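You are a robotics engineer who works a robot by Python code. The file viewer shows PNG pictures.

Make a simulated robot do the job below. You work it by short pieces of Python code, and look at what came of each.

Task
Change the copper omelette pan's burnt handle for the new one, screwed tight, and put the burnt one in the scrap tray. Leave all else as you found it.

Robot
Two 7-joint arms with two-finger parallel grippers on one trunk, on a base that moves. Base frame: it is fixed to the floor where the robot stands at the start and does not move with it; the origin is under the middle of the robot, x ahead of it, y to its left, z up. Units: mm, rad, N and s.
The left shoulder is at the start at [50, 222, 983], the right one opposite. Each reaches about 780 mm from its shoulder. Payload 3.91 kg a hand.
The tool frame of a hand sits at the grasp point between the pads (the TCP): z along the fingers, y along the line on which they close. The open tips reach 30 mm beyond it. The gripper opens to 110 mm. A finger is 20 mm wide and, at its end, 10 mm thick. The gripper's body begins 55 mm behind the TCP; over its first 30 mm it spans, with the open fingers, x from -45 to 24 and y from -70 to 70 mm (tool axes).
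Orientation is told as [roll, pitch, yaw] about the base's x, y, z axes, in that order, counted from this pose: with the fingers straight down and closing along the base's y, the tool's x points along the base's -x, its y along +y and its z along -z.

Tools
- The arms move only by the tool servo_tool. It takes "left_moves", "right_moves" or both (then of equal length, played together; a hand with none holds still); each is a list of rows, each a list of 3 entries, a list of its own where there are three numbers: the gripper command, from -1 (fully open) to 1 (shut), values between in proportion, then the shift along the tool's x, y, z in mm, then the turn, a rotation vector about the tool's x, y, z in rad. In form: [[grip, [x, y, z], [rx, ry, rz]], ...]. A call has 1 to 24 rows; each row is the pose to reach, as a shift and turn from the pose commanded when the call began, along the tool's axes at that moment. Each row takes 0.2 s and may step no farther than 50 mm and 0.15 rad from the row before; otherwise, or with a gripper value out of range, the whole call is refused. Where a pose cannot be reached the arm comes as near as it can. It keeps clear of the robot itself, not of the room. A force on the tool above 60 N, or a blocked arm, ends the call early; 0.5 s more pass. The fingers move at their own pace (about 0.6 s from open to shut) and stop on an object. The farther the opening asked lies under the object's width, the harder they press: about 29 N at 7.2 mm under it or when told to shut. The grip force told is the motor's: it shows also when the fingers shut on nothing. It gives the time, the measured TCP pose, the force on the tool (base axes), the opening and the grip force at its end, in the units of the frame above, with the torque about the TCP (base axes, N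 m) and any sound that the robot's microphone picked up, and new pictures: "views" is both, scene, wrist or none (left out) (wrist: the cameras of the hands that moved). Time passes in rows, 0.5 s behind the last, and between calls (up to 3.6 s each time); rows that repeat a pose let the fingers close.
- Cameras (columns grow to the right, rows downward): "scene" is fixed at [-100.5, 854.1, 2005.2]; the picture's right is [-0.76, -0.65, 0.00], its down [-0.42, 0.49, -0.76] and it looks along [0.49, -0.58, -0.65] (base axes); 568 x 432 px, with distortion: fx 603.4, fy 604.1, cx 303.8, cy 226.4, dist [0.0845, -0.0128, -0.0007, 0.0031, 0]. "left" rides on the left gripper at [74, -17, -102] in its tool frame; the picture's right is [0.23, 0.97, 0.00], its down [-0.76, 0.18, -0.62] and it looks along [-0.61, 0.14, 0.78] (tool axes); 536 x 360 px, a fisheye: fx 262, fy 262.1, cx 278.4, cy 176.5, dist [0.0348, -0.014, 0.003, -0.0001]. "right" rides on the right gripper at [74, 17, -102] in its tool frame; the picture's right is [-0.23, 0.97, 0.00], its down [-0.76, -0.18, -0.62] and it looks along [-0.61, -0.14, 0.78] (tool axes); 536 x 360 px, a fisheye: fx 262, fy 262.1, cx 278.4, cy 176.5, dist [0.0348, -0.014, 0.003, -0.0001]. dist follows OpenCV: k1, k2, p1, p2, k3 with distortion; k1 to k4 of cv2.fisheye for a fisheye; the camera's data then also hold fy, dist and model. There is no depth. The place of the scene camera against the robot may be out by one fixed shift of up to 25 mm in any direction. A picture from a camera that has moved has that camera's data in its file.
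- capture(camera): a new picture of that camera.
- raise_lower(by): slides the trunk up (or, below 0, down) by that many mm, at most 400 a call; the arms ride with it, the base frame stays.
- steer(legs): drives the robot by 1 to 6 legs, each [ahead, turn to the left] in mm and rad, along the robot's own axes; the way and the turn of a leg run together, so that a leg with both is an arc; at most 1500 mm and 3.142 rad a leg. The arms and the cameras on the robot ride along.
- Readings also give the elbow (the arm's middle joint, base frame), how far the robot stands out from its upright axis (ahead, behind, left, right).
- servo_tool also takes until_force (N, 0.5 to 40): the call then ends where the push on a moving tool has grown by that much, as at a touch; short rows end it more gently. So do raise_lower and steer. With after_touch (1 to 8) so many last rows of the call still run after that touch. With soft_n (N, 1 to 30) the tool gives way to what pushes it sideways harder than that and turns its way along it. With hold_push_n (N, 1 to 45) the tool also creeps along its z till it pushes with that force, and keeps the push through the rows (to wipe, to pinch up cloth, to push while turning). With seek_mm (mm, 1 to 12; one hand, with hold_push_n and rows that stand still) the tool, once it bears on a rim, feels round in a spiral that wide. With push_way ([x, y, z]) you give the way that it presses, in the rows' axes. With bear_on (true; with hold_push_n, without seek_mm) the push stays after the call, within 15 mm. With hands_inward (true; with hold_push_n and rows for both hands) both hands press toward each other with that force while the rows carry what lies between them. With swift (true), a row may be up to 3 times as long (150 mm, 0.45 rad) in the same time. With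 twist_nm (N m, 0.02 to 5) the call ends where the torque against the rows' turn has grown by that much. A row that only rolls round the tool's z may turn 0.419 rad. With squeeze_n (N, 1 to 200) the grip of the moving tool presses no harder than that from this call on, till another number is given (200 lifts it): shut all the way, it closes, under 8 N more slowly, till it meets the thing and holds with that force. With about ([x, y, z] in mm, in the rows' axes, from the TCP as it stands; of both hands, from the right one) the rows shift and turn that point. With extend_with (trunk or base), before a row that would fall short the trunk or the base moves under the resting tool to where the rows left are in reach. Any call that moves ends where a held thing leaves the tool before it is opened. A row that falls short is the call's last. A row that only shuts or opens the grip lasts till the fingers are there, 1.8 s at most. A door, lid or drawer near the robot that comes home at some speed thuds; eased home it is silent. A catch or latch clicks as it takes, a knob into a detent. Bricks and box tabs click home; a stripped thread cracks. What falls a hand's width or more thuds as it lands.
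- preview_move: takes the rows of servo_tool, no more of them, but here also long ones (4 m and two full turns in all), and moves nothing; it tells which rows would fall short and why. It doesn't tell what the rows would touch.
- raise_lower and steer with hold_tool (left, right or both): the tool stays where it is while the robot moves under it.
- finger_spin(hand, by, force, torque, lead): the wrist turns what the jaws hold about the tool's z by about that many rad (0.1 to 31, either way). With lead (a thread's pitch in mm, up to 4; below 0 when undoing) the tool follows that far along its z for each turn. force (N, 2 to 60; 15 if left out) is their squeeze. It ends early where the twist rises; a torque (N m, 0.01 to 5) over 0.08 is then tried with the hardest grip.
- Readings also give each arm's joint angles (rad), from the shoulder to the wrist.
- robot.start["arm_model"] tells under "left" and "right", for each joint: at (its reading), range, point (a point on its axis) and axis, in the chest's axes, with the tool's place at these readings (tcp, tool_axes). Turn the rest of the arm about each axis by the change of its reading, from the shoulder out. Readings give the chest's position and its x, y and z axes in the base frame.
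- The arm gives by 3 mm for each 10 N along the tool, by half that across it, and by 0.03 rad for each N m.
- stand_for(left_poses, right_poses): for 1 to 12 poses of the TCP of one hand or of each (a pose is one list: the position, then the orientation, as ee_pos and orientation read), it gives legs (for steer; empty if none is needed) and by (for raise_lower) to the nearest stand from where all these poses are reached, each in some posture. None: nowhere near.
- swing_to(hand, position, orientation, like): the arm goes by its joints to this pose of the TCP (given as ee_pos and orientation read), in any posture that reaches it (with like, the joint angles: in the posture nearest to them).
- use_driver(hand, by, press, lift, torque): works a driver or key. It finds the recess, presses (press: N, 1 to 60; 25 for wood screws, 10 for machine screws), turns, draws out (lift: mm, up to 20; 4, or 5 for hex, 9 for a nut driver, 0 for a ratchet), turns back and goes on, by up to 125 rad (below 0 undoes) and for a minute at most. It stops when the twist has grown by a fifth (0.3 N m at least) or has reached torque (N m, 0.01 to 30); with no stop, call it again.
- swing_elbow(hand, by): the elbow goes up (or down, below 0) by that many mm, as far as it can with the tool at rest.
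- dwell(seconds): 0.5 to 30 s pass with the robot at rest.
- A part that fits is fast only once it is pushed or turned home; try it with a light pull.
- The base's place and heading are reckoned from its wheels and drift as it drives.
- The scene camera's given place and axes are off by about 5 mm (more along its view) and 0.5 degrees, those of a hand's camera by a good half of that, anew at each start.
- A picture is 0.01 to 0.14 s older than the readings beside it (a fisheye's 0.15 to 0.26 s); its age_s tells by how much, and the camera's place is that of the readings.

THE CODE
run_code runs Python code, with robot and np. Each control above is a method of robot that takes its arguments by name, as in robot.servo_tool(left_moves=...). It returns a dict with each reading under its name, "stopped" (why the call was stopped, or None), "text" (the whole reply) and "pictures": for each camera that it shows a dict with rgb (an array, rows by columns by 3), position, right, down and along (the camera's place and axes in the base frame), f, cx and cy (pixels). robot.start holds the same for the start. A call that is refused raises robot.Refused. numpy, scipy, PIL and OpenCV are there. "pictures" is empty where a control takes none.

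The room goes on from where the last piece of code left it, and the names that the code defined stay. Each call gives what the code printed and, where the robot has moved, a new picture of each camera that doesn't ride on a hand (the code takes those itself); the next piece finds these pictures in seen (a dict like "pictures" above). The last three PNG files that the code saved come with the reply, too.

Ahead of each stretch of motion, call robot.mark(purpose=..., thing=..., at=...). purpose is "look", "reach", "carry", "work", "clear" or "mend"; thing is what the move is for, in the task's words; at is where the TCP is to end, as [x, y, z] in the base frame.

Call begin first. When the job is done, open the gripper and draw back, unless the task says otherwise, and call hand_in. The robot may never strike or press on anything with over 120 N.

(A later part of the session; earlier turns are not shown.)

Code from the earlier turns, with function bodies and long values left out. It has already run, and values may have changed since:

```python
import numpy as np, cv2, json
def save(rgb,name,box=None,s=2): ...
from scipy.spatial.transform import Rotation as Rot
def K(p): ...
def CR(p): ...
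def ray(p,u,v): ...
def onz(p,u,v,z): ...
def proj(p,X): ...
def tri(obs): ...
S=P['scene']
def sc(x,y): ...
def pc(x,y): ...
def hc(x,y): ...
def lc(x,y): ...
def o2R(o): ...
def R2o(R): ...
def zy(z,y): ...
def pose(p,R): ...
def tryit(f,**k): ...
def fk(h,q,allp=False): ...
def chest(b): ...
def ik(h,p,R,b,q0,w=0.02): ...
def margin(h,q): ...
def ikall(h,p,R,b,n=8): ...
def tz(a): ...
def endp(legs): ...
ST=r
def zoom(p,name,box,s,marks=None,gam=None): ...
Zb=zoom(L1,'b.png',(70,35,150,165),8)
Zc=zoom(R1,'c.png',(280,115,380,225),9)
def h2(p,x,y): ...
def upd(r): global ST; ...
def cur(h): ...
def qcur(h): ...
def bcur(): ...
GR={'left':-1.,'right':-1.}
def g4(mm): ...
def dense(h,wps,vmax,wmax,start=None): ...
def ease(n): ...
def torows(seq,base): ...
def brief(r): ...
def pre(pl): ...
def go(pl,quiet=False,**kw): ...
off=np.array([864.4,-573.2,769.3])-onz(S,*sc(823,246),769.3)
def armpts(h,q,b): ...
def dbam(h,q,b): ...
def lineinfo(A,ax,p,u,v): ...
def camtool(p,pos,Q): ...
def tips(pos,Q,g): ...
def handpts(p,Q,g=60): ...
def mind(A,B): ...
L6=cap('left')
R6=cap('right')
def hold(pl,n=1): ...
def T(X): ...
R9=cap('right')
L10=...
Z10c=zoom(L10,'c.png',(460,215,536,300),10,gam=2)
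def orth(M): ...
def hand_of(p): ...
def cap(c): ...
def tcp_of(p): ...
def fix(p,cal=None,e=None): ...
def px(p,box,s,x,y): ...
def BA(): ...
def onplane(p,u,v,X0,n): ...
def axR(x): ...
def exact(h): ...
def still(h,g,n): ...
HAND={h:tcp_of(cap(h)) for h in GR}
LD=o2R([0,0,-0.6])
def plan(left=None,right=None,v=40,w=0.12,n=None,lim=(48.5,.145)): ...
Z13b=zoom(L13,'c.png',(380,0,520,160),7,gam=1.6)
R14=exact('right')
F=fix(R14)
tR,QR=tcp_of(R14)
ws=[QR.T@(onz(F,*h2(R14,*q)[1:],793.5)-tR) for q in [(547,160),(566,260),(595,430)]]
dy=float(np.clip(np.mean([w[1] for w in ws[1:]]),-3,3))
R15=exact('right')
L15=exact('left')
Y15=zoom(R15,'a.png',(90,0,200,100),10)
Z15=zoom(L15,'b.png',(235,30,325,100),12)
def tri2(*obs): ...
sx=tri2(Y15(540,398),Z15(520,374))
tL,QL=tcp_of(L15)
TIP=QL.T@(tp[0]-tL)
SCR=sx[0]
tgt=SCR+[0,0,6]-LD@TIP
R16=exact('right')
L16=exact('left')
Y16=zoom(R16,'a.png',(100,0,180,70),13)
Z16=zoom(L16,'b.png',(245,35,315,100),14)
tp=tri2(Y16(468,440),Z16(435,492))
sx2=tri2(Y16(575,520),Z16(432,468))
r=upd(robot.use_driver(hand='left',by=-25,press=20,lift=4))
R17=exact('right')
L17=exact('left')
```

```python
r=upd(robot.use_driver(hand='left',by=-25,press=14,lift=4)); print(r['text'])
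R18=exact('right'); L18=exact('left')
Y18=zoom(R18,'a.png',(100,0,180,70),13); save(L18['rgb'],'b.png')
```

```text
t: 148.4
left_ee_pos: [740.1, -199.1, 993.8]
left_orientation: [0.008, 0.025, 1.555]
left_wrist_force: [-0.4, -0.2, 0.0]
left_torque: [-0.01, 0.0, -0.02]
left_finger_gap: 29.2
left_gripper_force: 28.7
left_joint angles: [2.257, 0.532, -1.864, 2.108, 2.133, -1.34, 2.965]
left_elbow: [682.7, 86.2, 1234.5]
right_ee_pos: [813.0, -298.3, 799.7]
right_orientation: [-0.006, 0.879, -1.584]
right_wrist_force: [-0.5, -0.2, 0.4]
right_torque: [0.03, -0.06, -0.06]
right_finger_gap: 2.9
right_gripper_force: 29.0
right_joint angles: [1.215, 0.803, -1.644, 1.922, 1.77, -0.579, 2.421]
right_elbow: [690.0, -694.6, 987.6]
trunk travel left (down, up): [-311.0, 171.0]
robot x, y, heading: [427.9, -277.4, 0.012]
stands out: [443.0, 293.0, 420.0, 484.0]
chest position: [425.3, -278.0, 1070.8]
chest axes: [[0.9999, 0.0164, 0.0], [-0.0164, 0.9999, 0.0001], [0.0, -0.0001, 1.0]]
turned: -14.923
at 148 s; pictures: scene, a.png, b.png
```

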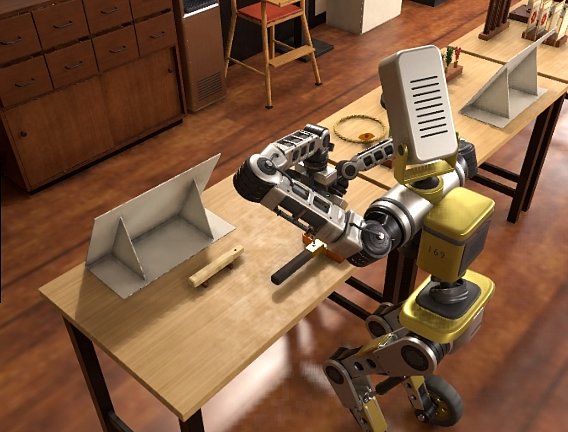

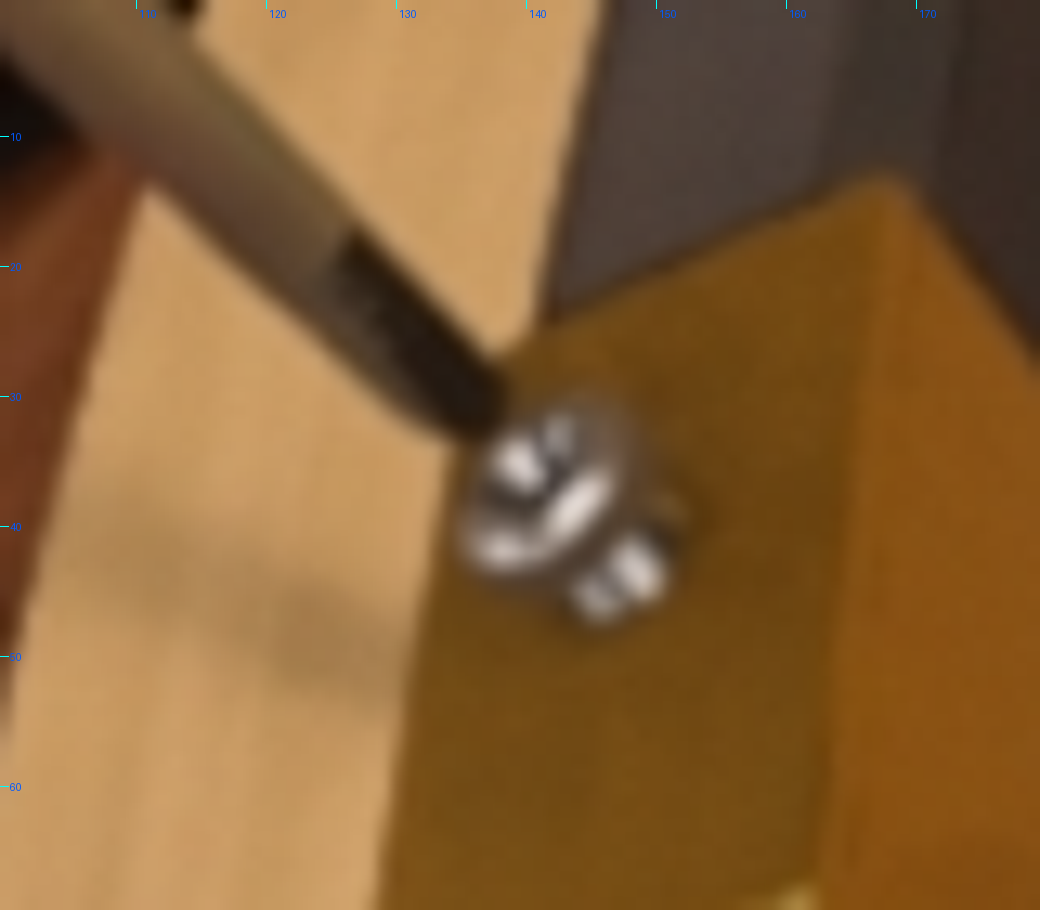

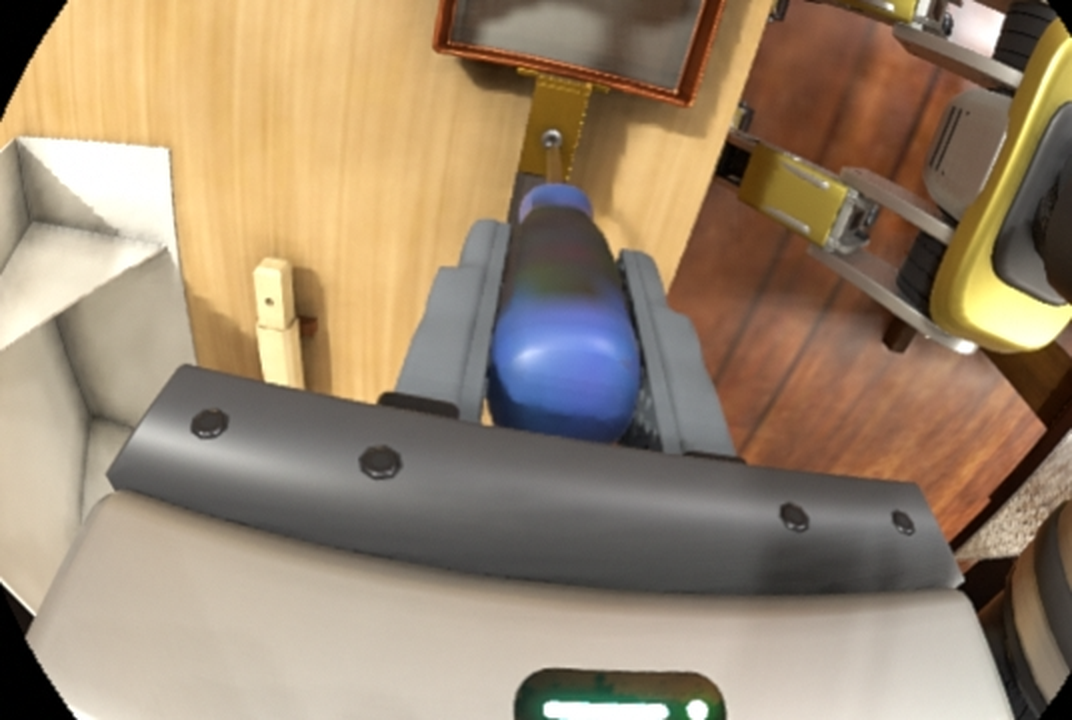

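```python
F=fix(R18); print(proj(F,[SCR+[0,0,z] for z in (0,2,4,6,8)]))
r=upd(robot.use_driver(hand='left',by=-13,press=10,lift=4)); print(r['text'])
R19=exact('right'); L19=exact('left')
Y19=zoom(R19,'a.png',(100,0,180,70),13); Z19=zoom(L19,'b.png',(245,35,315,100),14)
```

```text
[[143.137  36.101]
 [141.444  34.345]
 [139.73   32.567]
 [137.996  30.767]
 [136.241  28.947]]
t: 188.5
left_ee_pos: [740.7, -200.0, 992.8]
left_orientation: [0.009, 0.025, 1.278]
left_wrist_force: [-0.1, -0.4, -0.6]
left_torque: [-0.03, 0.0, 0.0]
left_finger_gap: 29.2
left_gripper_force: 28.7
left_joint angles: [2.051, 0.56, -1.642, 2.096, 2.032, -1.511, 2.772]
left_elbow: [704.6, 88.7, 1186.8]
right_ee_pos: [813.1, -298.3, 799.6]
right_orientation: [-0.004, 0.879, -1.584]
right_wrist_force: [-0.4, -0.2, 0.2]
right_torque: [0.1, -0.12, -0.04]
right_finger_gap: 2.9
right_gripper_force: 28.5
right_joint angles: [1.22, 0.805, -1.642, 1.927, 1.77, -0.585, 2.428]
right_elbow: [691.1, -698.1, 986.6]
trunk travel left (down, up): [-308.0, 175.0]
robot x, y, heading: [428.0, -277.4, 0.012]
stands out: [443.0, 293.0, 421.0, 484.0]
chest position: [426.3, -277.4, 1066.0]
chest axes: [[0.9999, 0.0164, -0.0001], [-0.0164, 0.9999, 0.0001], [0.0001, -0.0001, 1.0]]
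turned: -12.741
at 188 s; pictures: scene, a.png, b.png
```

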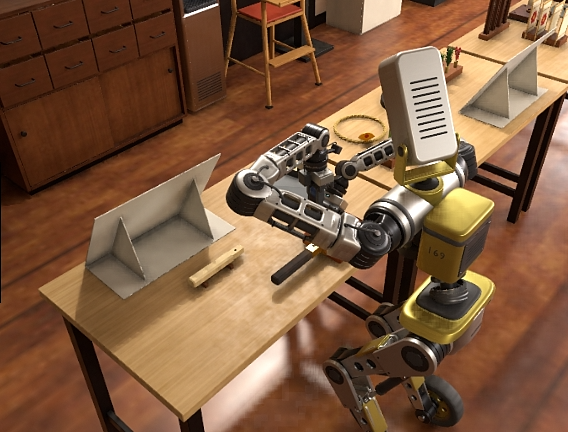

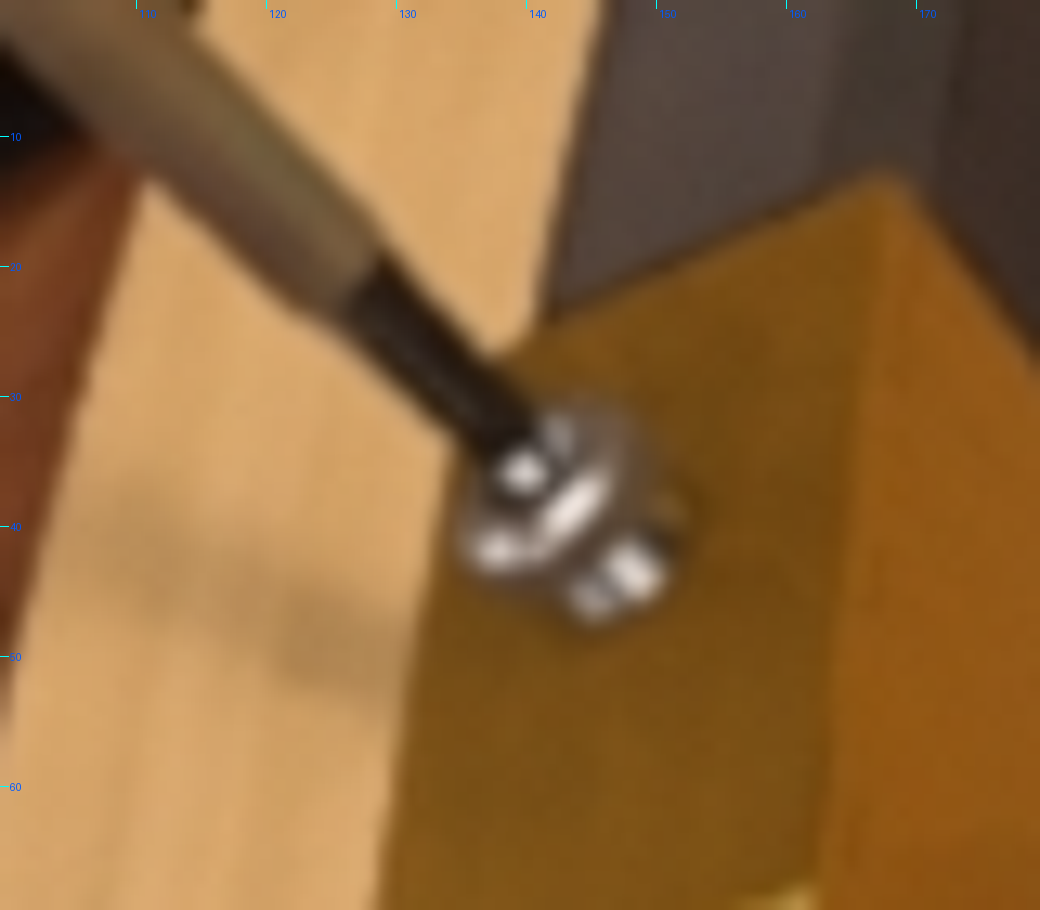

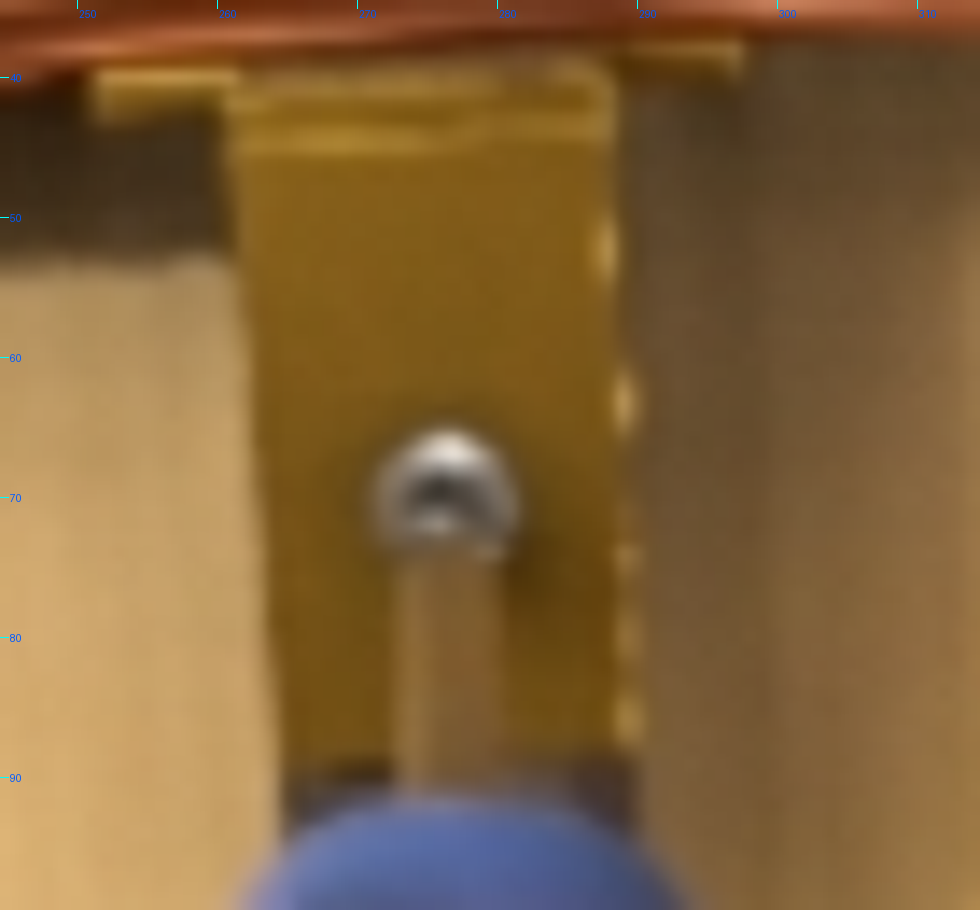

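```python
(pl0,Ql0),(pr0,Qr0)=HAND['left'],HAND['right']
REL_p=Ql0.T@(pr0-pl0); REL_R=Ql0.T@Qr0; print(REL_p,REL_R)
FL=Rot.from_rotvec([0,0,np.pi]).as_matrix()
def check(pl,drvhand='left',show=True):
    b=bcur(); q={h:qcur(h) for h in GR}; n=len(list(pl.values())[0]); out=[]
    for i in range(n):
        s={h:(pl[h][i] if h in pl else (*cur(h),GR[h])) for h in GR}; hp={}
        info=[]
        for h in GR:
            hp[h]=handpts(s[h][0],s[h][1],max(55*(1-s[h][2]),10))
            q[h],e,er,el=ik(h,s[h][0],s[h][1],b,q[h]); hp[h]+=armpts(h,q[h],b)[:12]; info+=[round(margin(h,q[h]),2),round(e)]
        tipp=None
        if drvhand=='left':
            hp['left']+=[(s['left'][0]+s['left'][1]@np.array([0,0,z]),16 if z<70 else 4) for z in (30,60,85,110,130,150,171)]; tipp=hp['left'][-1][0].round()
        out.append((round(mind(hp['left'],hp['right'])),*info,tipp))
    if show:
        for o in out: print(o)
    print(q)
LHo=o2R([-0.7,0,0]); LHpos=np.array([825,-250,975.])
RHpos=LHpos+LHo@REL_p; RHo=LHo@REL_R@FL
pL,QL=cur('left'); pR,QR=cur('right')
pl=plan(left=[(pL+[0,5,25],o2R([0,0,1.1])),(np.array([800,-205,1010.]),o2R([-.15,0,.5])),(LHpos,LHo)],
        right=[(pR+[0,-18,40],QR,g4(30)),(RHpos-RHo[:,2]*95+[0,-20,-20],RHo,g4(50)),(RHpos-RHo[:,2]*62,RHo,g4(50))],v=34,w=.125)
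check(pl); pre(pl)
```

```text
[  1.72  -16.132  24.691] [[ 0.     1.    -0.006]
 [-0.091  0.006  0.996]
 [ 0.996  0.     0.091]]
(94, 0.25, 0, 0.58, 0, array([ 738., -202.,  826.]))
(101, 0.33, 0, 0.55, 0, array([ 739., -198.,  839.]))
(102, 0.42, 0, 0.52, 0, array([ 742., -196.,  847.]))
(96, 0.43, 0, 0.49, 0, array([ 753., -201.,  846.]))
(94, 0.44, 0, 0.47, 0, array([ 770., -207.,  845.]))
(85, 0.45, 0, 0.46, 0, array([ 789., -214.,  844.]))
(78, 0.46, 0, 0.45, 0, array([ 804., -221.,  842.]))
(78, 0.49, 0, 0.46, 0, array([ 814., -232.,  841.]))
(86, 0.55, 0, 0.46, 0, array([ 821., -253.,  841.]))
(92, 0.55, 0, 0.45, 0, array([ 827., -274.,  841.]))
(88, 0.55, 0, 0.44, 0, array([ 830., -297.,  841.]))
(80, 0.55, 0, 0.43, 0, array([ 831., -320.,  842.]))
(53, 0.56, 0, 0.38, 0, array([ 829., -342.,  843.]))
(36, 0.57, 0, 0.34, 0, array([ 826., -356.,  844.]))
(31, 0.57, 0, 0.32, 0, array([ 825., -360.,  844.]))
{'left': array([ 1.575,  0.72 , -1.391,  1.94 ,  1.9  , -1.086,  1.167]), 'right': array([ 1.674,  0.857, -1.42 ,  1.986,  2.049, -1.037,  2.677])}
15 rows
every row is in reach
at 188 s; pictures: scene
```

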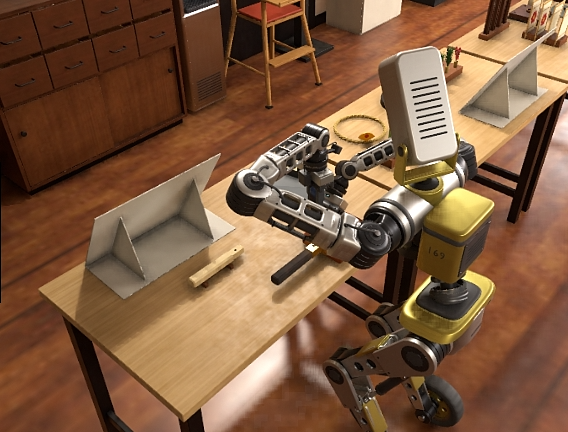

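```python
A=handpts(LHpos,LHo,30); B=handpts(RHpos,RHo,46); print('cam',mind(A,B[-1:]),'body',mind(A,B[6:11]),mind(A[6:],B))
b=bcur(); qh=np.array([1.674,0.857,-1.42,1.986,2.049,-1.037,2.677])
for p,yaw in [([875,-290,791],-1.57),([870,-310,791],-1.57),([860,-330,791],-1.5)]:
    q,e,er,el=ik('right',p,o2R([0,0,yaw]),b,qh); print(p,yaw,q,e,el)
pl={'left':[(pL+[0,0,4],QL,1),(pL+[0,0,12],QL,1)],'right':[(pR,QR,g4(26))]*2}
ST['left_ee_pos']=list(pL+[0,0,12]); GR['right']=g4(26)
p2=plan(left=[(pL+[0,5,28],o2R([0,0,1.1])),(np.array([800,-205,1010.]),o2R([-.15,0,.5])),(LHpos,LHo)],
        right=[(pR+[0,-18,40],QR,g4(30)),(RHpos-RHo[:,2]*95+[0,-20,-20],RHo,g4(50)),(RHpos-RHo[:,2]*60,RHo,g4(50))],v=34,w=.125)
ST['left_ee_pos']=list(pL)
pl={h:pl[h]+p2[h] for h in pl}
robot.mark(purpose='carry',thing='screwdriver',at=[float(x) for x in LHpos])
go(hold(pl))
L20=exact('left'); R20=exact('right'); save(L20['rgb'],'a.png'); save(R20['rgb'],'b.png')
```

```text
cam 7.203316503488196 body 29.243117119281152 7.203316503488196
[875, -290, 791] -1.57 [ 1.591  0.243 -1.88   1.506  1.612 -1.269  2.84 ] 0.015377294808957607 [ 774.364 -546.966 1065.897]
[870, -310, 791] -1.57 [ 1.594  0.312 -1.881  1.576  1.592 -1.268  2.844] 0.012888950466098134 [ 770.34  -567.147 1066.482]
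[860, -330, 791] -1.5 [ 1.595  0.387 -1.881  1.663  1.566 -1.269  2.79 ] 0.010615165959712004 [ 764.436 -588.594 1066.786]
t: 192.4
left_ee_pos: [824.0, -248.5, 976.2]
left_orientation: [-0.706, -0.003, 0.003]
left_wrist_force: [0.1, -0.2, -0.8]
left_torque: [0.03, 0.03, -0.01]
left_finger_gap: 29.2
left_gripper_force: 28.5
left_joint angles: [1.609, 0.728, -1.396, 1.943, 1.927, -1.087, 1.169]
left_elbow: [705.0, 130.7, 1069.0]
right_ee_pos: [826.0, -316.9, 1012.6]
right_orientation: [-0.003, 0.774, -1.573]
right_wrist_force: [-0.6, -0.7, 0.4]
right_torque: [0.01, -0.01, 0.0]
right_finger_gap: 49.9
right_gripper_force: 0.0
right_joint angles: [1.712, 0.829, -1.428, 1.95, 2.079, -1.056, 2.681]
right_elbow: [695.3, -697.5, 1090.8]
left joints allow a turn about the tool's z of: [4.189, -1.92]
right joints allow a turn about the tool's z of: [0.349, -5.76]
chest position: [426.5, -277.8, 1056.7]
at 192 s; pictures: scene, a.png, b.png
```

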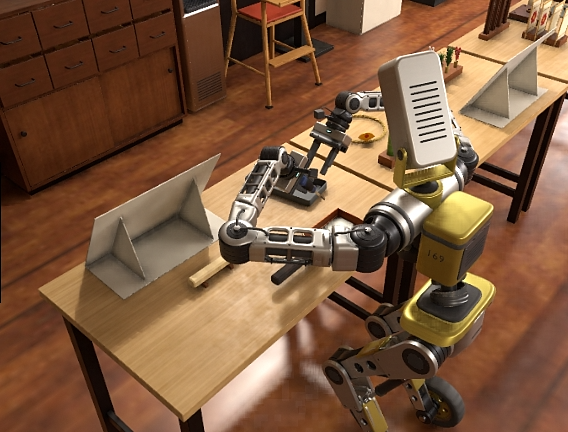

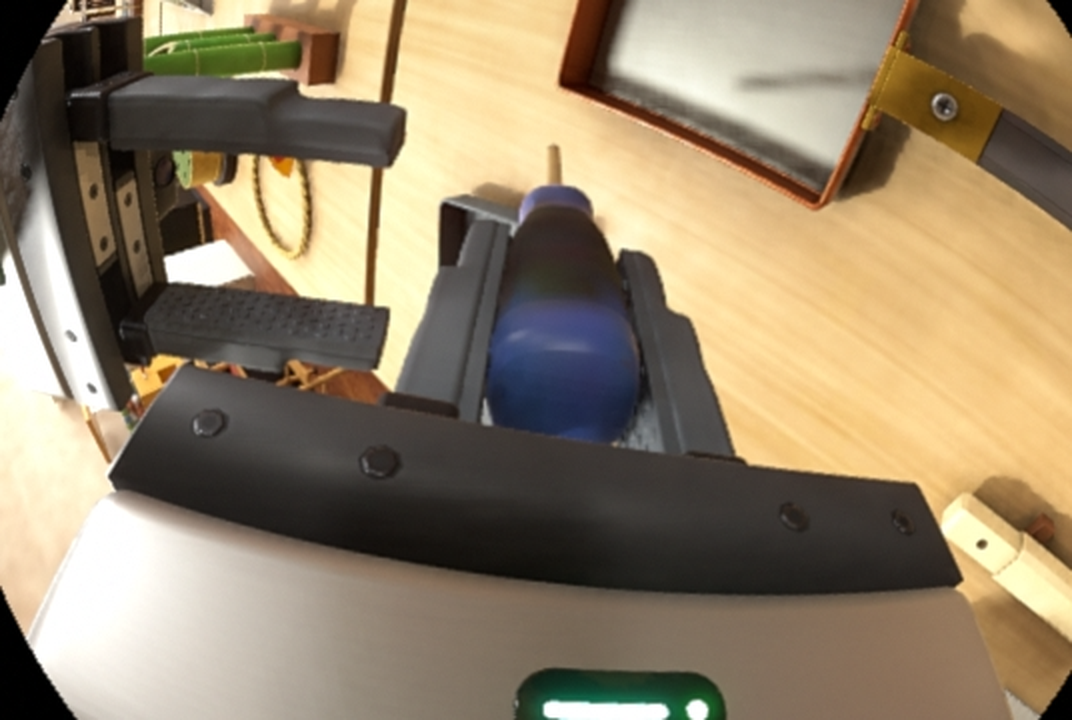

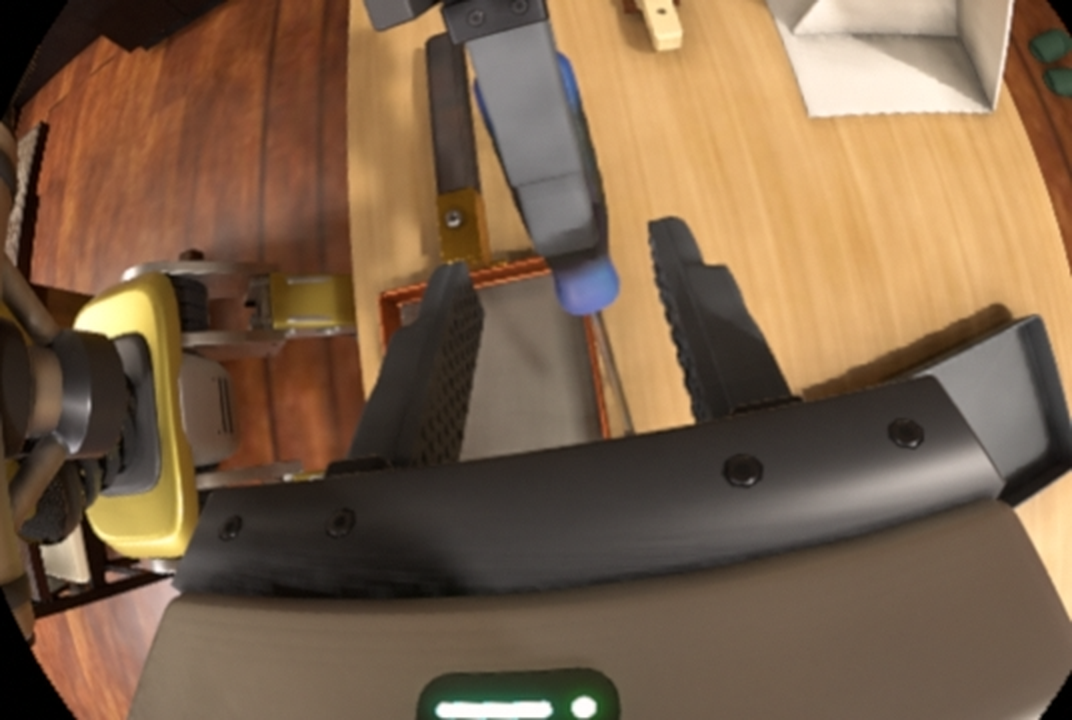

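```python
tL,QL=tcp_of(L20); FR=fix(R20); FLc=fix(L20)
Y20=zoom(R20,'a.png',(225,10,345,225),5,gam=.8); Z20=zoom(L20,'b.png',(235,55,325,225),6)
def inL(F,o,y=0,tL_=None):
    return QL.T@(onplane(F,o[1],o[2],tL+QL[:,1]*y,QL[:,1])-tL)
for q in [(598,314),(632,430),(555,290),(619,285),(476,88),(573,65)]: print(q,inL(FR,h2(R20,*q),-1))
print(QL.T@(onplane(FLc,276.8,72.5,tL+QL[:,2]*169,QL[:,2])-tL))
```

```text
(598, 314) [-4.105 -1.    76.686]
(632, 430) [ -7.033  -1.    159.477]
(555, 290) [10.282 -1.    59.924]
(619, 285) [-15.178  -1.     63.962]
(476, 88) [ 14.903  -1.    -25.727]
(573, 65) [-16.527  -1.    -25.081]
[ -5.249  -0.892 169.   ]
at 192 s; pictures: a.png, b.png
```

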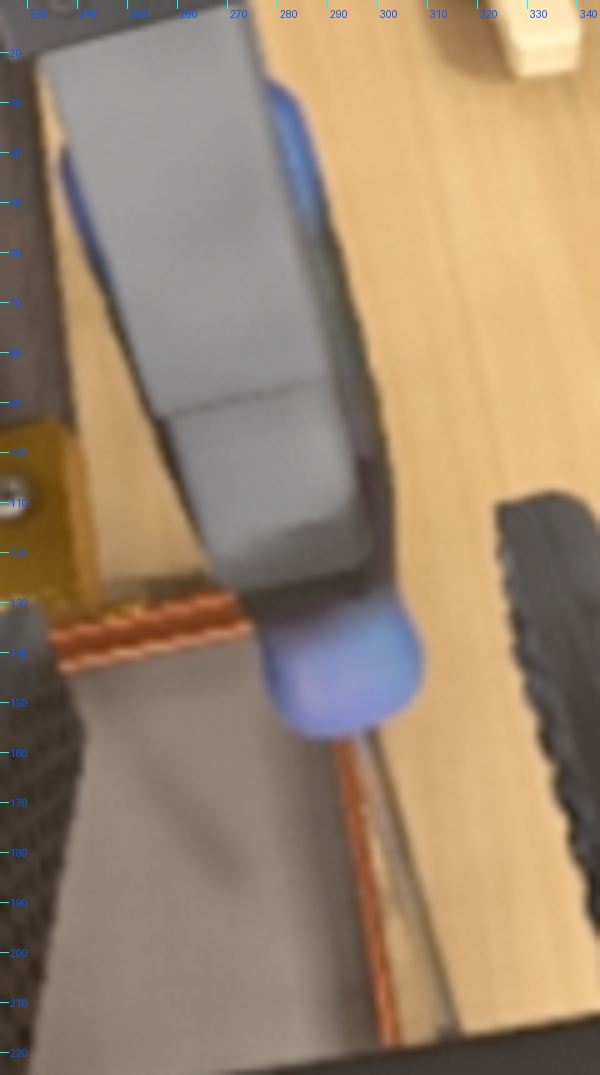

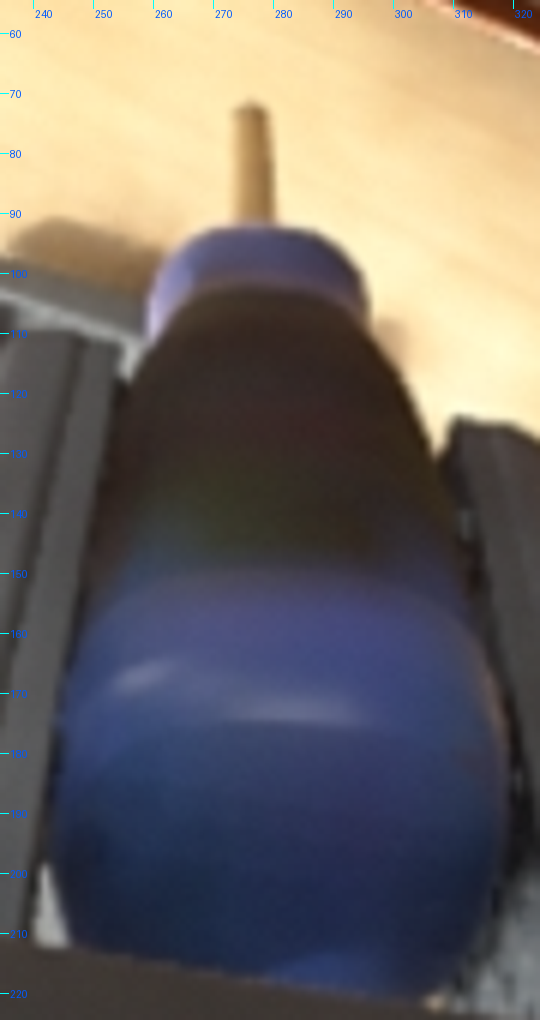

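```python
Rt=QL@Rot.from_rotvec([-.012,-.025,0]).as_matrix()@REL_R@FL; pt=tL+QL@np.array([-1.7,-16.1,22.5])
robot.mark(purpose='reach',thing='screwdriver',at=[float(x) for x in pt])
go(plan(right=[(pt-Rt[:,2]*22,Rt,g4(46))],v=20),quiet=True)
r=go(plan(right=[(pt,Rt,g4(46))],v=10),until_force=4,quiet=True); assert not r['stopped']
r=upd(robot.servo_tool(right_moves=still('right',1,3))); GR['right']=1; brief(r)
assert 30<r['right_finger_gap']<35
L21=exact('left'); R21=exact('right'); HAND2={'left':tcp_of(L21),'right':tcp_of(R21)}
save(L21['rgb'],'a.png'); save(R21['rgb'],'b.png')
```

```text
t: 196.3
left_ee_pos: [825.2, -247.6, 975.8]
left_orientation: [-0.703, -0.003, 0.004]
left_wrist_force: [2.2, 0.8, -1.3]
left_mean force: [1.96, 0.3, -0.9]
left_torque: [0.04, -0.02, 0.03]
left_finger_gap: 29.2
left_gripper_force: 29.3
left_joint angles: [1.609, 0.728, -1.398, 1.941, 1.925, -1.087, 1.171]
left_elbow: [705.0, 130.7, 1069.0]
right_ee_pos: [824.8, -276.7, 969.2]
right_orientation: [0.043, 0.785, -1.519]
right_wrist_force: [-2.4, -0.5, 0.6]
right_mean force: [-1.67, 0.01, 0.33]
right_torque: [-0.02, 0.03, 0.0]
right_finger_gap: 32.6
right_gripper_force: 29.1
right_joint angles: [1.637, 0.726, -1.489, 1.965, 1.932, -0.92, 2.721]
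right_elbow: [715.0, -676.3, 1075.0]
right joints allow a turn about the tool's z of: [0.873, -5.76]
chest position: [426.7, -278.0, 1056.7]
at 196 s; pictures: scene, a.png, b.png
```

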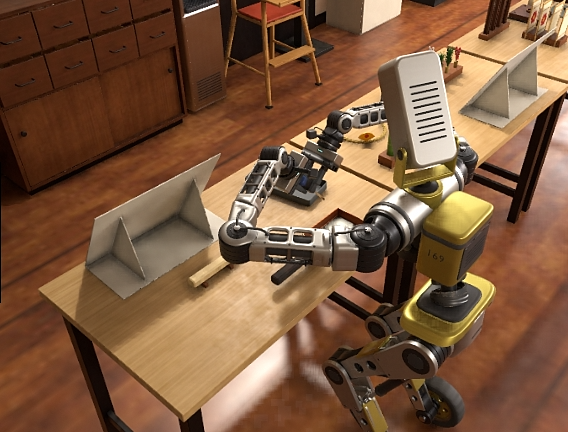

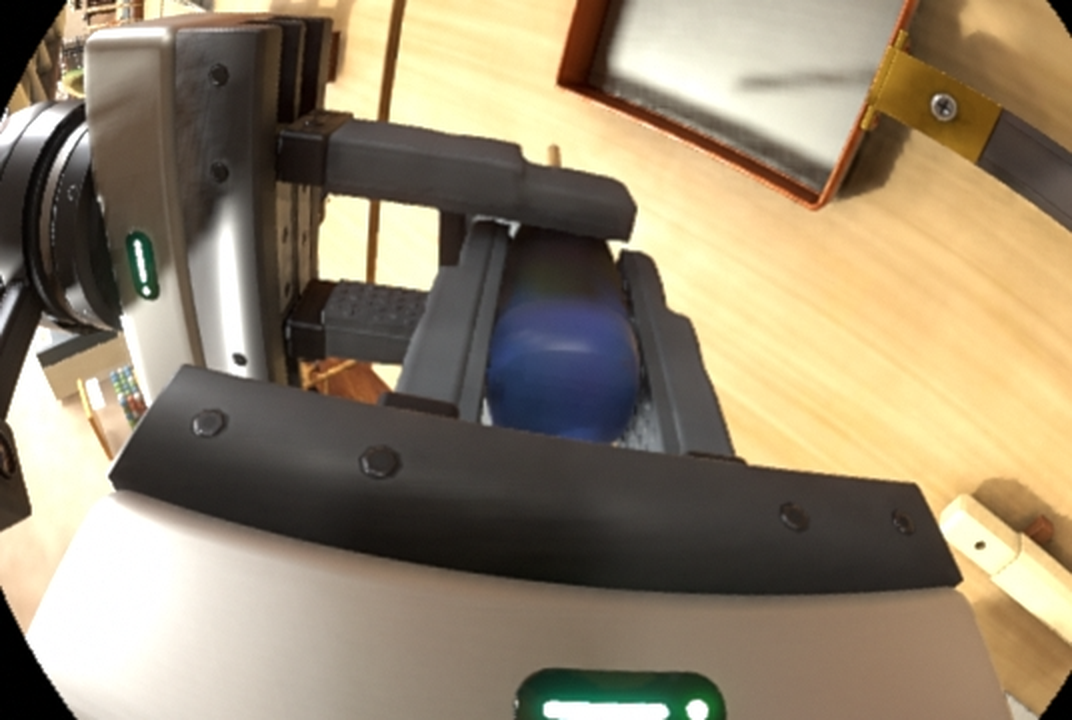

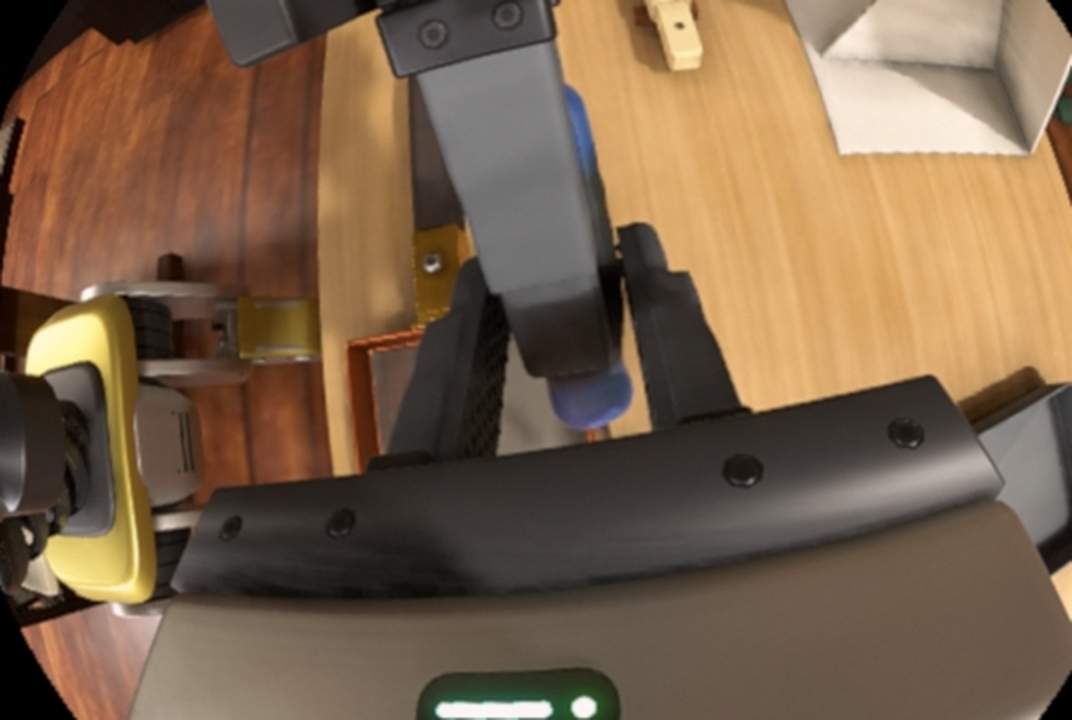

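```python
pL,QL=cur('left'); pR,QR=cur('right')
LG=zy([0,-1,-1],[-1,0.012,0]); LGp=np.array([742.5,-58,815.])
g=g4(47)
robot.mark(purpose='clear',thing='screwdriver',at=[float(x) for x in pL-QL[:,2]*85])
seq=[(pL,QL,g)]*2+[(pL-QL[:,2]*z,QL,g) for z in (8,30,58,85)]
go({'left':seq},quiet=True)
PARK=np.array([868,-305,791.]); RP=o2R([0,0,-1.55])
pl=plan(left=[(np.array([790,-110,1000.]),o2R([-.75,0,0])@Rot.from_rotvec([0,0,-.6]).as_matrix(),g4(50)),(LGp+[0,25,45],LG,g4(50))],right=[(PARK+[-10,0,110],o2R([0,0.25,-1.55])),(PARK+[0,0,14],RP)],v=32)
check(pl,None); r=pre(pl)
print([ (p+Q@np.array([-148,0,30])).round() for p,Q,g in pl['right']])
```

```text
(45, 0.6, 0, 0.28, 0, None)
(54, 0.58, 0, 0.27, 0, None)
(68, 0.55, 0, 0.27, 0, None)
(81, 0.52, 0, 0.26, 0, None)
(92, 0.49, 0, 0.26, 0, None)
(102, 0.46, 0, 0.25, 0, None)
(109, 0.44, 0, 0.24, 0, None)
(117, 0.42, 0, 0.23, 0, None)
(124, 0.4, 0, 0.22, 0, None)
(131, 0.39, 0, 0.21, 0, None)
(139, 0.38, 0, 0.2, 0, None)
(146, 0.37, 0, 0.19, 0, None)
(153, 0.37, 0, 0.18, 0, None)
(158, 0.37, 0, 0.17, 0, None)
(161, 0.38, 0, 0.17, 0, None)
(162, 0.38, 0, 0.17, 0, None)
{'left': array([ 1.359,  1.539, -1.585,  2.134,  2.2  , -1.026,  1.866]), 'right': array([ 1.654,  0.303, -1.88 ,  1.595,  1.646, -1.285,  2.835])}
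16 rows
every row is in reach
[array([ 832., -363.,  844.]), array([ 835., -371.,  845.]), array([ 839., -384.,  846.]), array([ 844., -396.,  846.]), array([ 848., -407.,  845.]), array([ 851., -418.,  843.]), array([ 855., -426.,  841.]), array([ 858., -434.,  839.]), array([ 860., -439.,  836.]), array([ 863., -443.,  831.]), array([ 865., -446.,  823.]), array([ 867., -448.,  812.]), array([ 869., -450.,  800.]), array([ 870., -452.,  786.]), array([ 871., -453.,  778.]), array([ 871., -453.,  775.])]
at 198 s; pictures: scene
```

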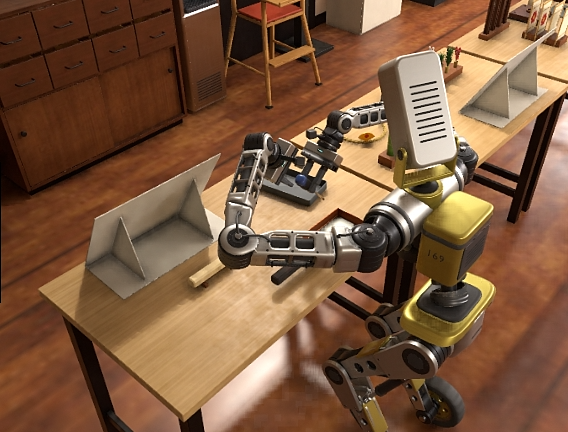

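```python
robot.mark(purpose='carry',thing='screwdriver',at=[868,-305,791])
go(pl,quiet=True)
r=go(plan(right=[(PARK+[0,0,-4],RP)],n=5),until_force=2.5)
L22=exact('left'); R22=exact('right'); save(L22['rgb'],'a.png'); save(R22['rgb'],'b.png')
```

```text
STOPPED stopped in row 5 (right hand): the force on the tool changed by as much as was asked; the commanded pose now lies on the row's line, as far along as the tool got
t: 203.4
left_ee_pos: [743.9, -33.9, 859.8]
left_orientation: [-0.004, 0.784, 1.56]
left_wrist_force: [-0.1, 0.2, 0.4]
left_torque: [-0.01, 0.02, -0.01]
left_finger_gap: 49.9
left_gripper_force: 0.1
left_joint angles: [1.265, 1.529, -1.492, 2.128, 2.194, -1.028, 1.871]
left_elbow: [501.5, 240.5, 1049.1]
right_ee_pos: [868.4, -305.5, 791.2]
right_orientation: [0.002, -0.001, -1.547]
right_wrist_force: [0.1, 0.5, -0.4]
right_torque: [0.08, 0.0, -0.02]
right_finger_gap: 32.6
right_gripper_force: 29.0
right_joint angles: [1.63, 0.295, -1.904, 1.581, 1.627, -1.255, 2.831]
right_elbow: [770.5, -560.4, 1070.4]
right joints allow a turn about the tool's z of: [0.175, -5.76]
chest position: [424.4, -278.0, 1060.4]
stopped in row 5 (right hand): the force on the tool changed by as much as was asked; the commanded pose now lies on the row's line, as far along as the tool got
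at 203 s; pictures: scene, a.png, b.png
```

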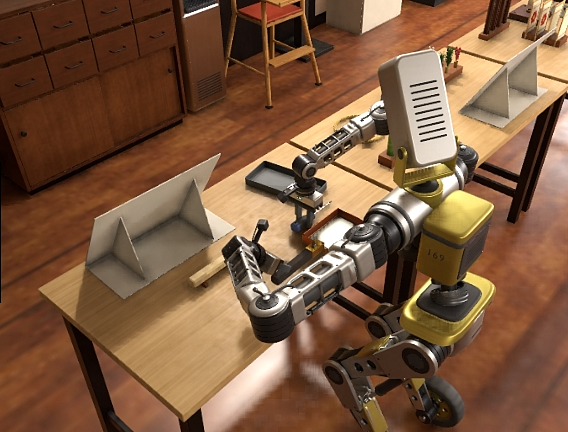

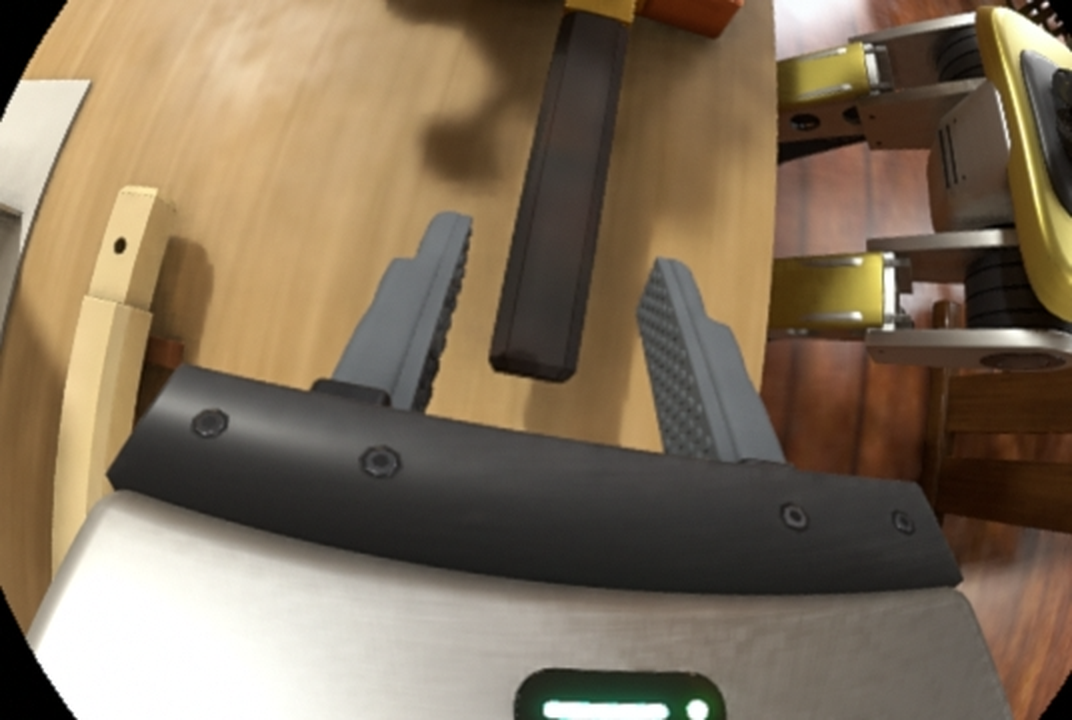

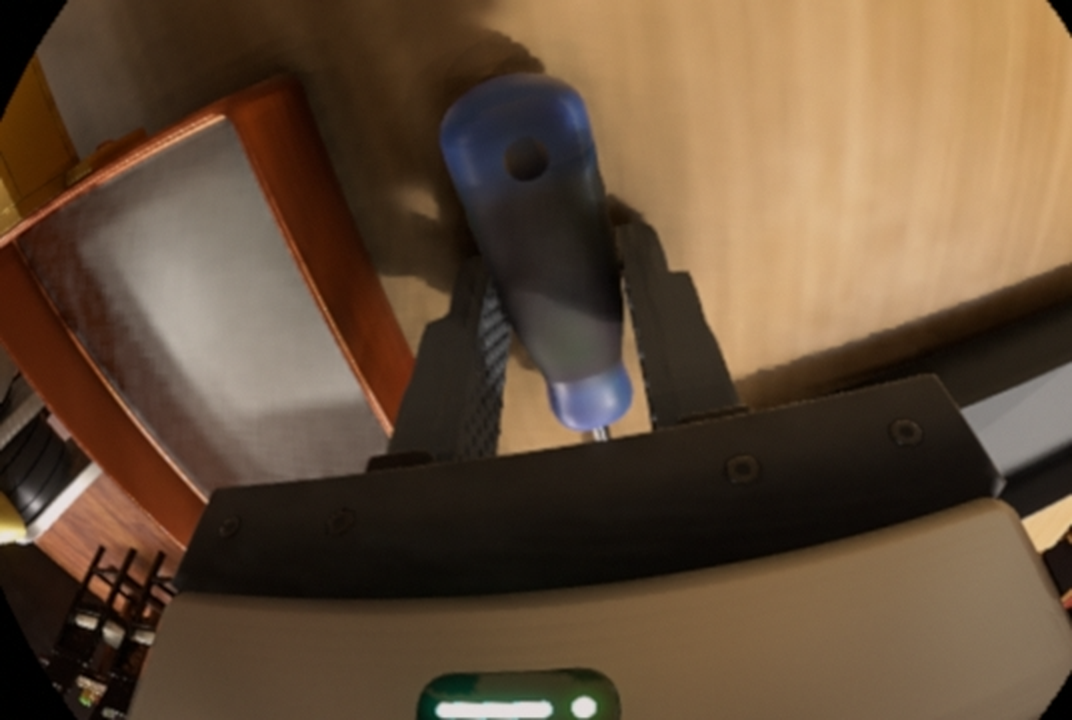

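```python
PARKED=tcp_of(R22)
F=fix(L22); print('handle top edge',[onz(F,*h2(L22,*q)[1:],808) for q in [(571,12),(625,24),(499,352),(568,366)]])
print('hole',tri2(h2(L22,120,245),h2(R21,680,25),Z10c(355,383),Z13b(231,981)))
a=np.radians(50)
LG=zy([0,-np.sin(a),-np.cos(a)],[-1,0.012,0]); LGp=np.array([742.,-104,815.])
b=bcur(); q=qcur('left')
for n,p,R in [('grip',LGp,LG),('pull',LGp+[0,65,0],LG),('tray',[1000,-425,792],Rot.from_euler('z',np.pi/2+.05).as_matrix()@LG),('trayup',[990,-420,860],Rot.from_euler('z',np.pi/2+.05).as_matrix()@LG),('new',[920,48,802],LG)]:
    qq,e,er,el=ik('left',p,R,b,q,0.005); print(n,qq.round(2),round(e,1),el.round())
SC2=tri2(h2(L21,943,107),h2(R21,432,262),h2(R20,453,217)); print(SC2)
```

```text
handle top edge [array([ 752.716, -175.884,  808.   ]), array([ 729.365, -176.646,  808.   ]), array([755.099, -30.589, 808.   ]), array([731.706, -29.938, 808.   ])]
hole (array([918.952, -48.123, 796.253]), [0.78, 0.46, 0.33, 1.3])
grip [ 1.15  1.35 -1.57  2.15  2.1  -0.76  1.92] 0.0 [ 544.  232. 1025.]
pull [ 1.15  1.48 -1.57  2.05  2.28 -0.9   1.65] 0.0 [ 508.  240. 1041.]
tray [ 0.81 -0.37 -0.98  0.96  2.83  1.22  1.11] 14.1 [ 678. -175.  882.]
trayup [ 0.84 -0.37 -0.91  1.15  2.83  1.39  1.  ] 14.0 [ 683. -174.  888.]
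new [ 1.2   0.97 -1.42  1.02  2.37 -1.39  1.39] 0.0 [641. 182. 996.]
(array([ 742.413, -199.737,  823.871]), [0.42, 0.78, 0.4])
at 203 s; pictures: none, as the robot has not moved
```

```python
print('near R',tri2(Zb(484,475),Zc(812,455),h2(R6,660,72)))
for z in (785,790):
    print(z,'L6',[onz(fix(L6),*h2(L6,*q)[1:],z).round() for q in [(303,164),(430,163),(441,406)]],'L10',[onz(fix(L10),*h2(L10,*q)[1:],z).round() for q in [(496,408),(615,215)]],'R6',[onz(fix(R6),*h2(R6,*q)[1:],z).round() for q in [(656,70),(915,55),(840,393)]],'R9',[onz(fix(R9),*h2(R9,*q)[1:],z).round() for q in [(775,48),(1064,122)]])
    print([(onz(S,*sc(*q),z)+off+[5,0,0]).round() for q in [(338,215),(428,140),(707,232),(630,322)]])
for ch in (1060,1000):
  for p,yaw in [([1000,-425,792],0.05),([995,-410,792],0.0),([995,-405,792],-0.1),([995,-402,792],-0.2)]:
    o=ikall('left',p,Rot.from_euler('z',np.pi/2+yaw).as_matrix()@LG,(b[0],b[1],b[2],ch),4)
    print(ch,p,yaw,[(round(x[0],2),x[1].round(2),x[2].round()) for x in o[:1]])
```

```text
near R (array([ 935.647, -506.487,  789.067]), [1.01, 0.69, 1.6])
785 L6 [array([ 937., -503.,  785.]), array([ 908., -380.,  785.]), array([1165., -339.,  785.])] L10 [array([1187., -460.,  785.]), array([ 908., -385.,  785.])] R6 [array([ 934., -508.,  785.]), array([ 916., -383.,  785.]), array([1147., -348.,  785.])] R9 [array([ 934., -502.,  785.]), array([ 910., -373.,  785.])]
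[array([1165., -348.,  785.]), array([1182., -467.,  785.]), array([ 935., -513.,  785.]), array([ 909., -390.,  785.])]
790 L6 [array([ 935., -500.,  790.]), array([ 906., -378.,  790.]), array([1159., -338.,  790.])] L10 [array([1180., -455.,  790.]), array([ 906., -382.,  790.])] R6 [array([ 933., -509.,  790.]), array([ 915., -388.,  790.]), array([1141., -353.,  790.])] R9 [array([ 934., -504.,  790.]), array([ 911., -379.,  790.])]
[array([1160., -343.,  790.]), array([1177., -461.,  790.]), array([ 931., -508.,  790.]), array([ 905., -385.,  790.])]
1060 [1000, -425, 792] 0.05 [(0.03, array([ 1.2 , -0.37, -1.57,  0.78,  0.35, -1.2 , -1.7 ]), array([ 725., -177.,  963.]))]
1060 [995, -410, 792] 0.0 [(0.13, array([ 1.19, -0.27, -1.56,  0.95,  0.33, -1.23, -1.72]), array([ 734., -149.,  955.]))]
1060 [995, -405, 792] -0.1 [(0.21, array([ 1.13, -0.19, -1.46,  1.05,  0.27, -1.19, -1.84]), array([ 733., -128.,  939.]))]
1060 [995, -402, 792] -0.2 [(0.26, array([ 1.32, -0.14, -1.75,  1.12,  0.51, -1.05, -1.71]), array([ 754., -111.,  984.]))]
1000 [1000, -425, 792] 0.05 [(0.04, array([ 1.53, -0.37, -1.87,  0.9 ,  0.81, -1.19, -1.57]), array([ 743., -175.,  982.]))]
1000 [995, -410, 792] 0.0 [(0.13, array([ 1.13, -0.27, -1.25,  1.05,  0.17, -1.38, -1.93]), array([ 730., -149.,  885.]))]
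1000 [995, -405, 792] -0.1 [(0.24, array([ 1.36, -0.16, -1.59,  1.15,  0.52, -1.25, -1.77]), array([ 756., -119.,  938.]))]
1000 [995, -402, 792] -0.2 [(0.21, array([ 1.  , -0.19, -1.09,  1.21,  0.11, -1.3 , -2.21]), array([ 720., -124.,  851.]))]
at 203 s; pictures: none, as the robot has not moved
```

```python
pR,QR=cur('right'); pL,QL=cur('left')
SXY=np.array([741.,-199.3]); RS=o2R([0,0,0.0])
g=g4(46); GR['right']=g
robot.mark(purpose='reach',thing='screw of the burnt handle',at=[741,-199,843])
p2=plan(right=[(pR+[0,0,50],QR,g),(np.array([810,-260,890.]),o2R([0,0,-.8]),g4(34)),(np.r_[SXY,866],RS,g4(22))],left=[(LGp+[0,8,20],LG,g4(46)),(LGp,LG,g4(46))],v=32,w=.13)
pl={'right':[(pR,QR,g)]*2+p2['right'],'left':[(pL,QL,GR['left'])]*2+p2['left']}
check(pl,None); r=pre(pl)
if 'every row' in r['text']:
    go(hold(pl))
    L23=exact('left'); R23=exact('right'); save(L23['rgb'],'a.png'); save(R23['rgb'],'b.png')
```

```text
(158, 0.4, 0, 0.17, 0, None)
(158, 0.4, 0, 0.17, 0, None)
(158, 0.39, 0, 0.18, 0, None)
(163, 0.38, 0, 0.18, 0, None)
(164, 0.37, 0, 0.21, 0, None)
(147, 0.36, 0, 0.32, 0, None)
(127, 0.35, 0, 0.42, 0, None)
(109, 0.35, 0, 0.5, 0, None)
(92, 0.34, 0, 0.58, 0, None)
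(81, 0.34, 0, 0.59, 0, None)
(75, 0.34, 0, 0.58, 0, None)
(72, 0.34, 0, 0.58, 0, None)
(73, 0.34, 0, 0.57, 0, None)
(65, 0.34, 0, 0.53, 0, None)
(44, 0.35, 0, 0.5, 0, None)
(25, 0.35, 0, 0.46, 0, None)
(15, 0.36, 0, 0.44, 0, None)
(11, 0.36, 0, 0.43, 0, None)
{'left': array([ 1.154,  1.347, -1.579,  2.152,  2.105, -0.755,  1.916]), 'right': array([ 1.72 ,  0.027, -1.716,  1.784,  1.689, -1.403,  1.753])}
18 rows
every row is in reach
t: 207.7
left_ee_pos: [740.8, -104.0, 815.8]
left_orientation: [-0.013, 0.872, 1.558]
left_wrist_force: [-0.4, 0.1, 0.0]
left_torque: [0.0, 0.0, 0.0]
left_finger_gap: 45.9
left_gripper_force: 0.1
left_joint angles: [1.129, 1.353, -1.56, 2.164, 2.091, -0.749, 1.925]
left_elbow: [542.4, 235.5, 1025.3]
right_ee_pos: [740.9, -197.7, 866.2]
right_orientation: [-0.008, 0.0, -0.001]
right_wrist_force: [0.0, 0.6, -0.2]
right_torque: [-0.01, -0.02, -0.01]
right_finger_gap: 22.7
right_gripper_force: 0.1
right_joint angles: [1.712, 0.017, -1.716, 1.778, 1.684, -1.41, 1.758]
right_elbow: [774.9, -480.9, 1100.6]
left joints allow a turn about the tool's z of: [4.887, -1.047]
right joints allow a turn about the tool's z of: [1.222, -4.712]
chest position: [425.4, -277.2, 1062.8]
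at 208 s; pictures: scene, a.png, b.png
```

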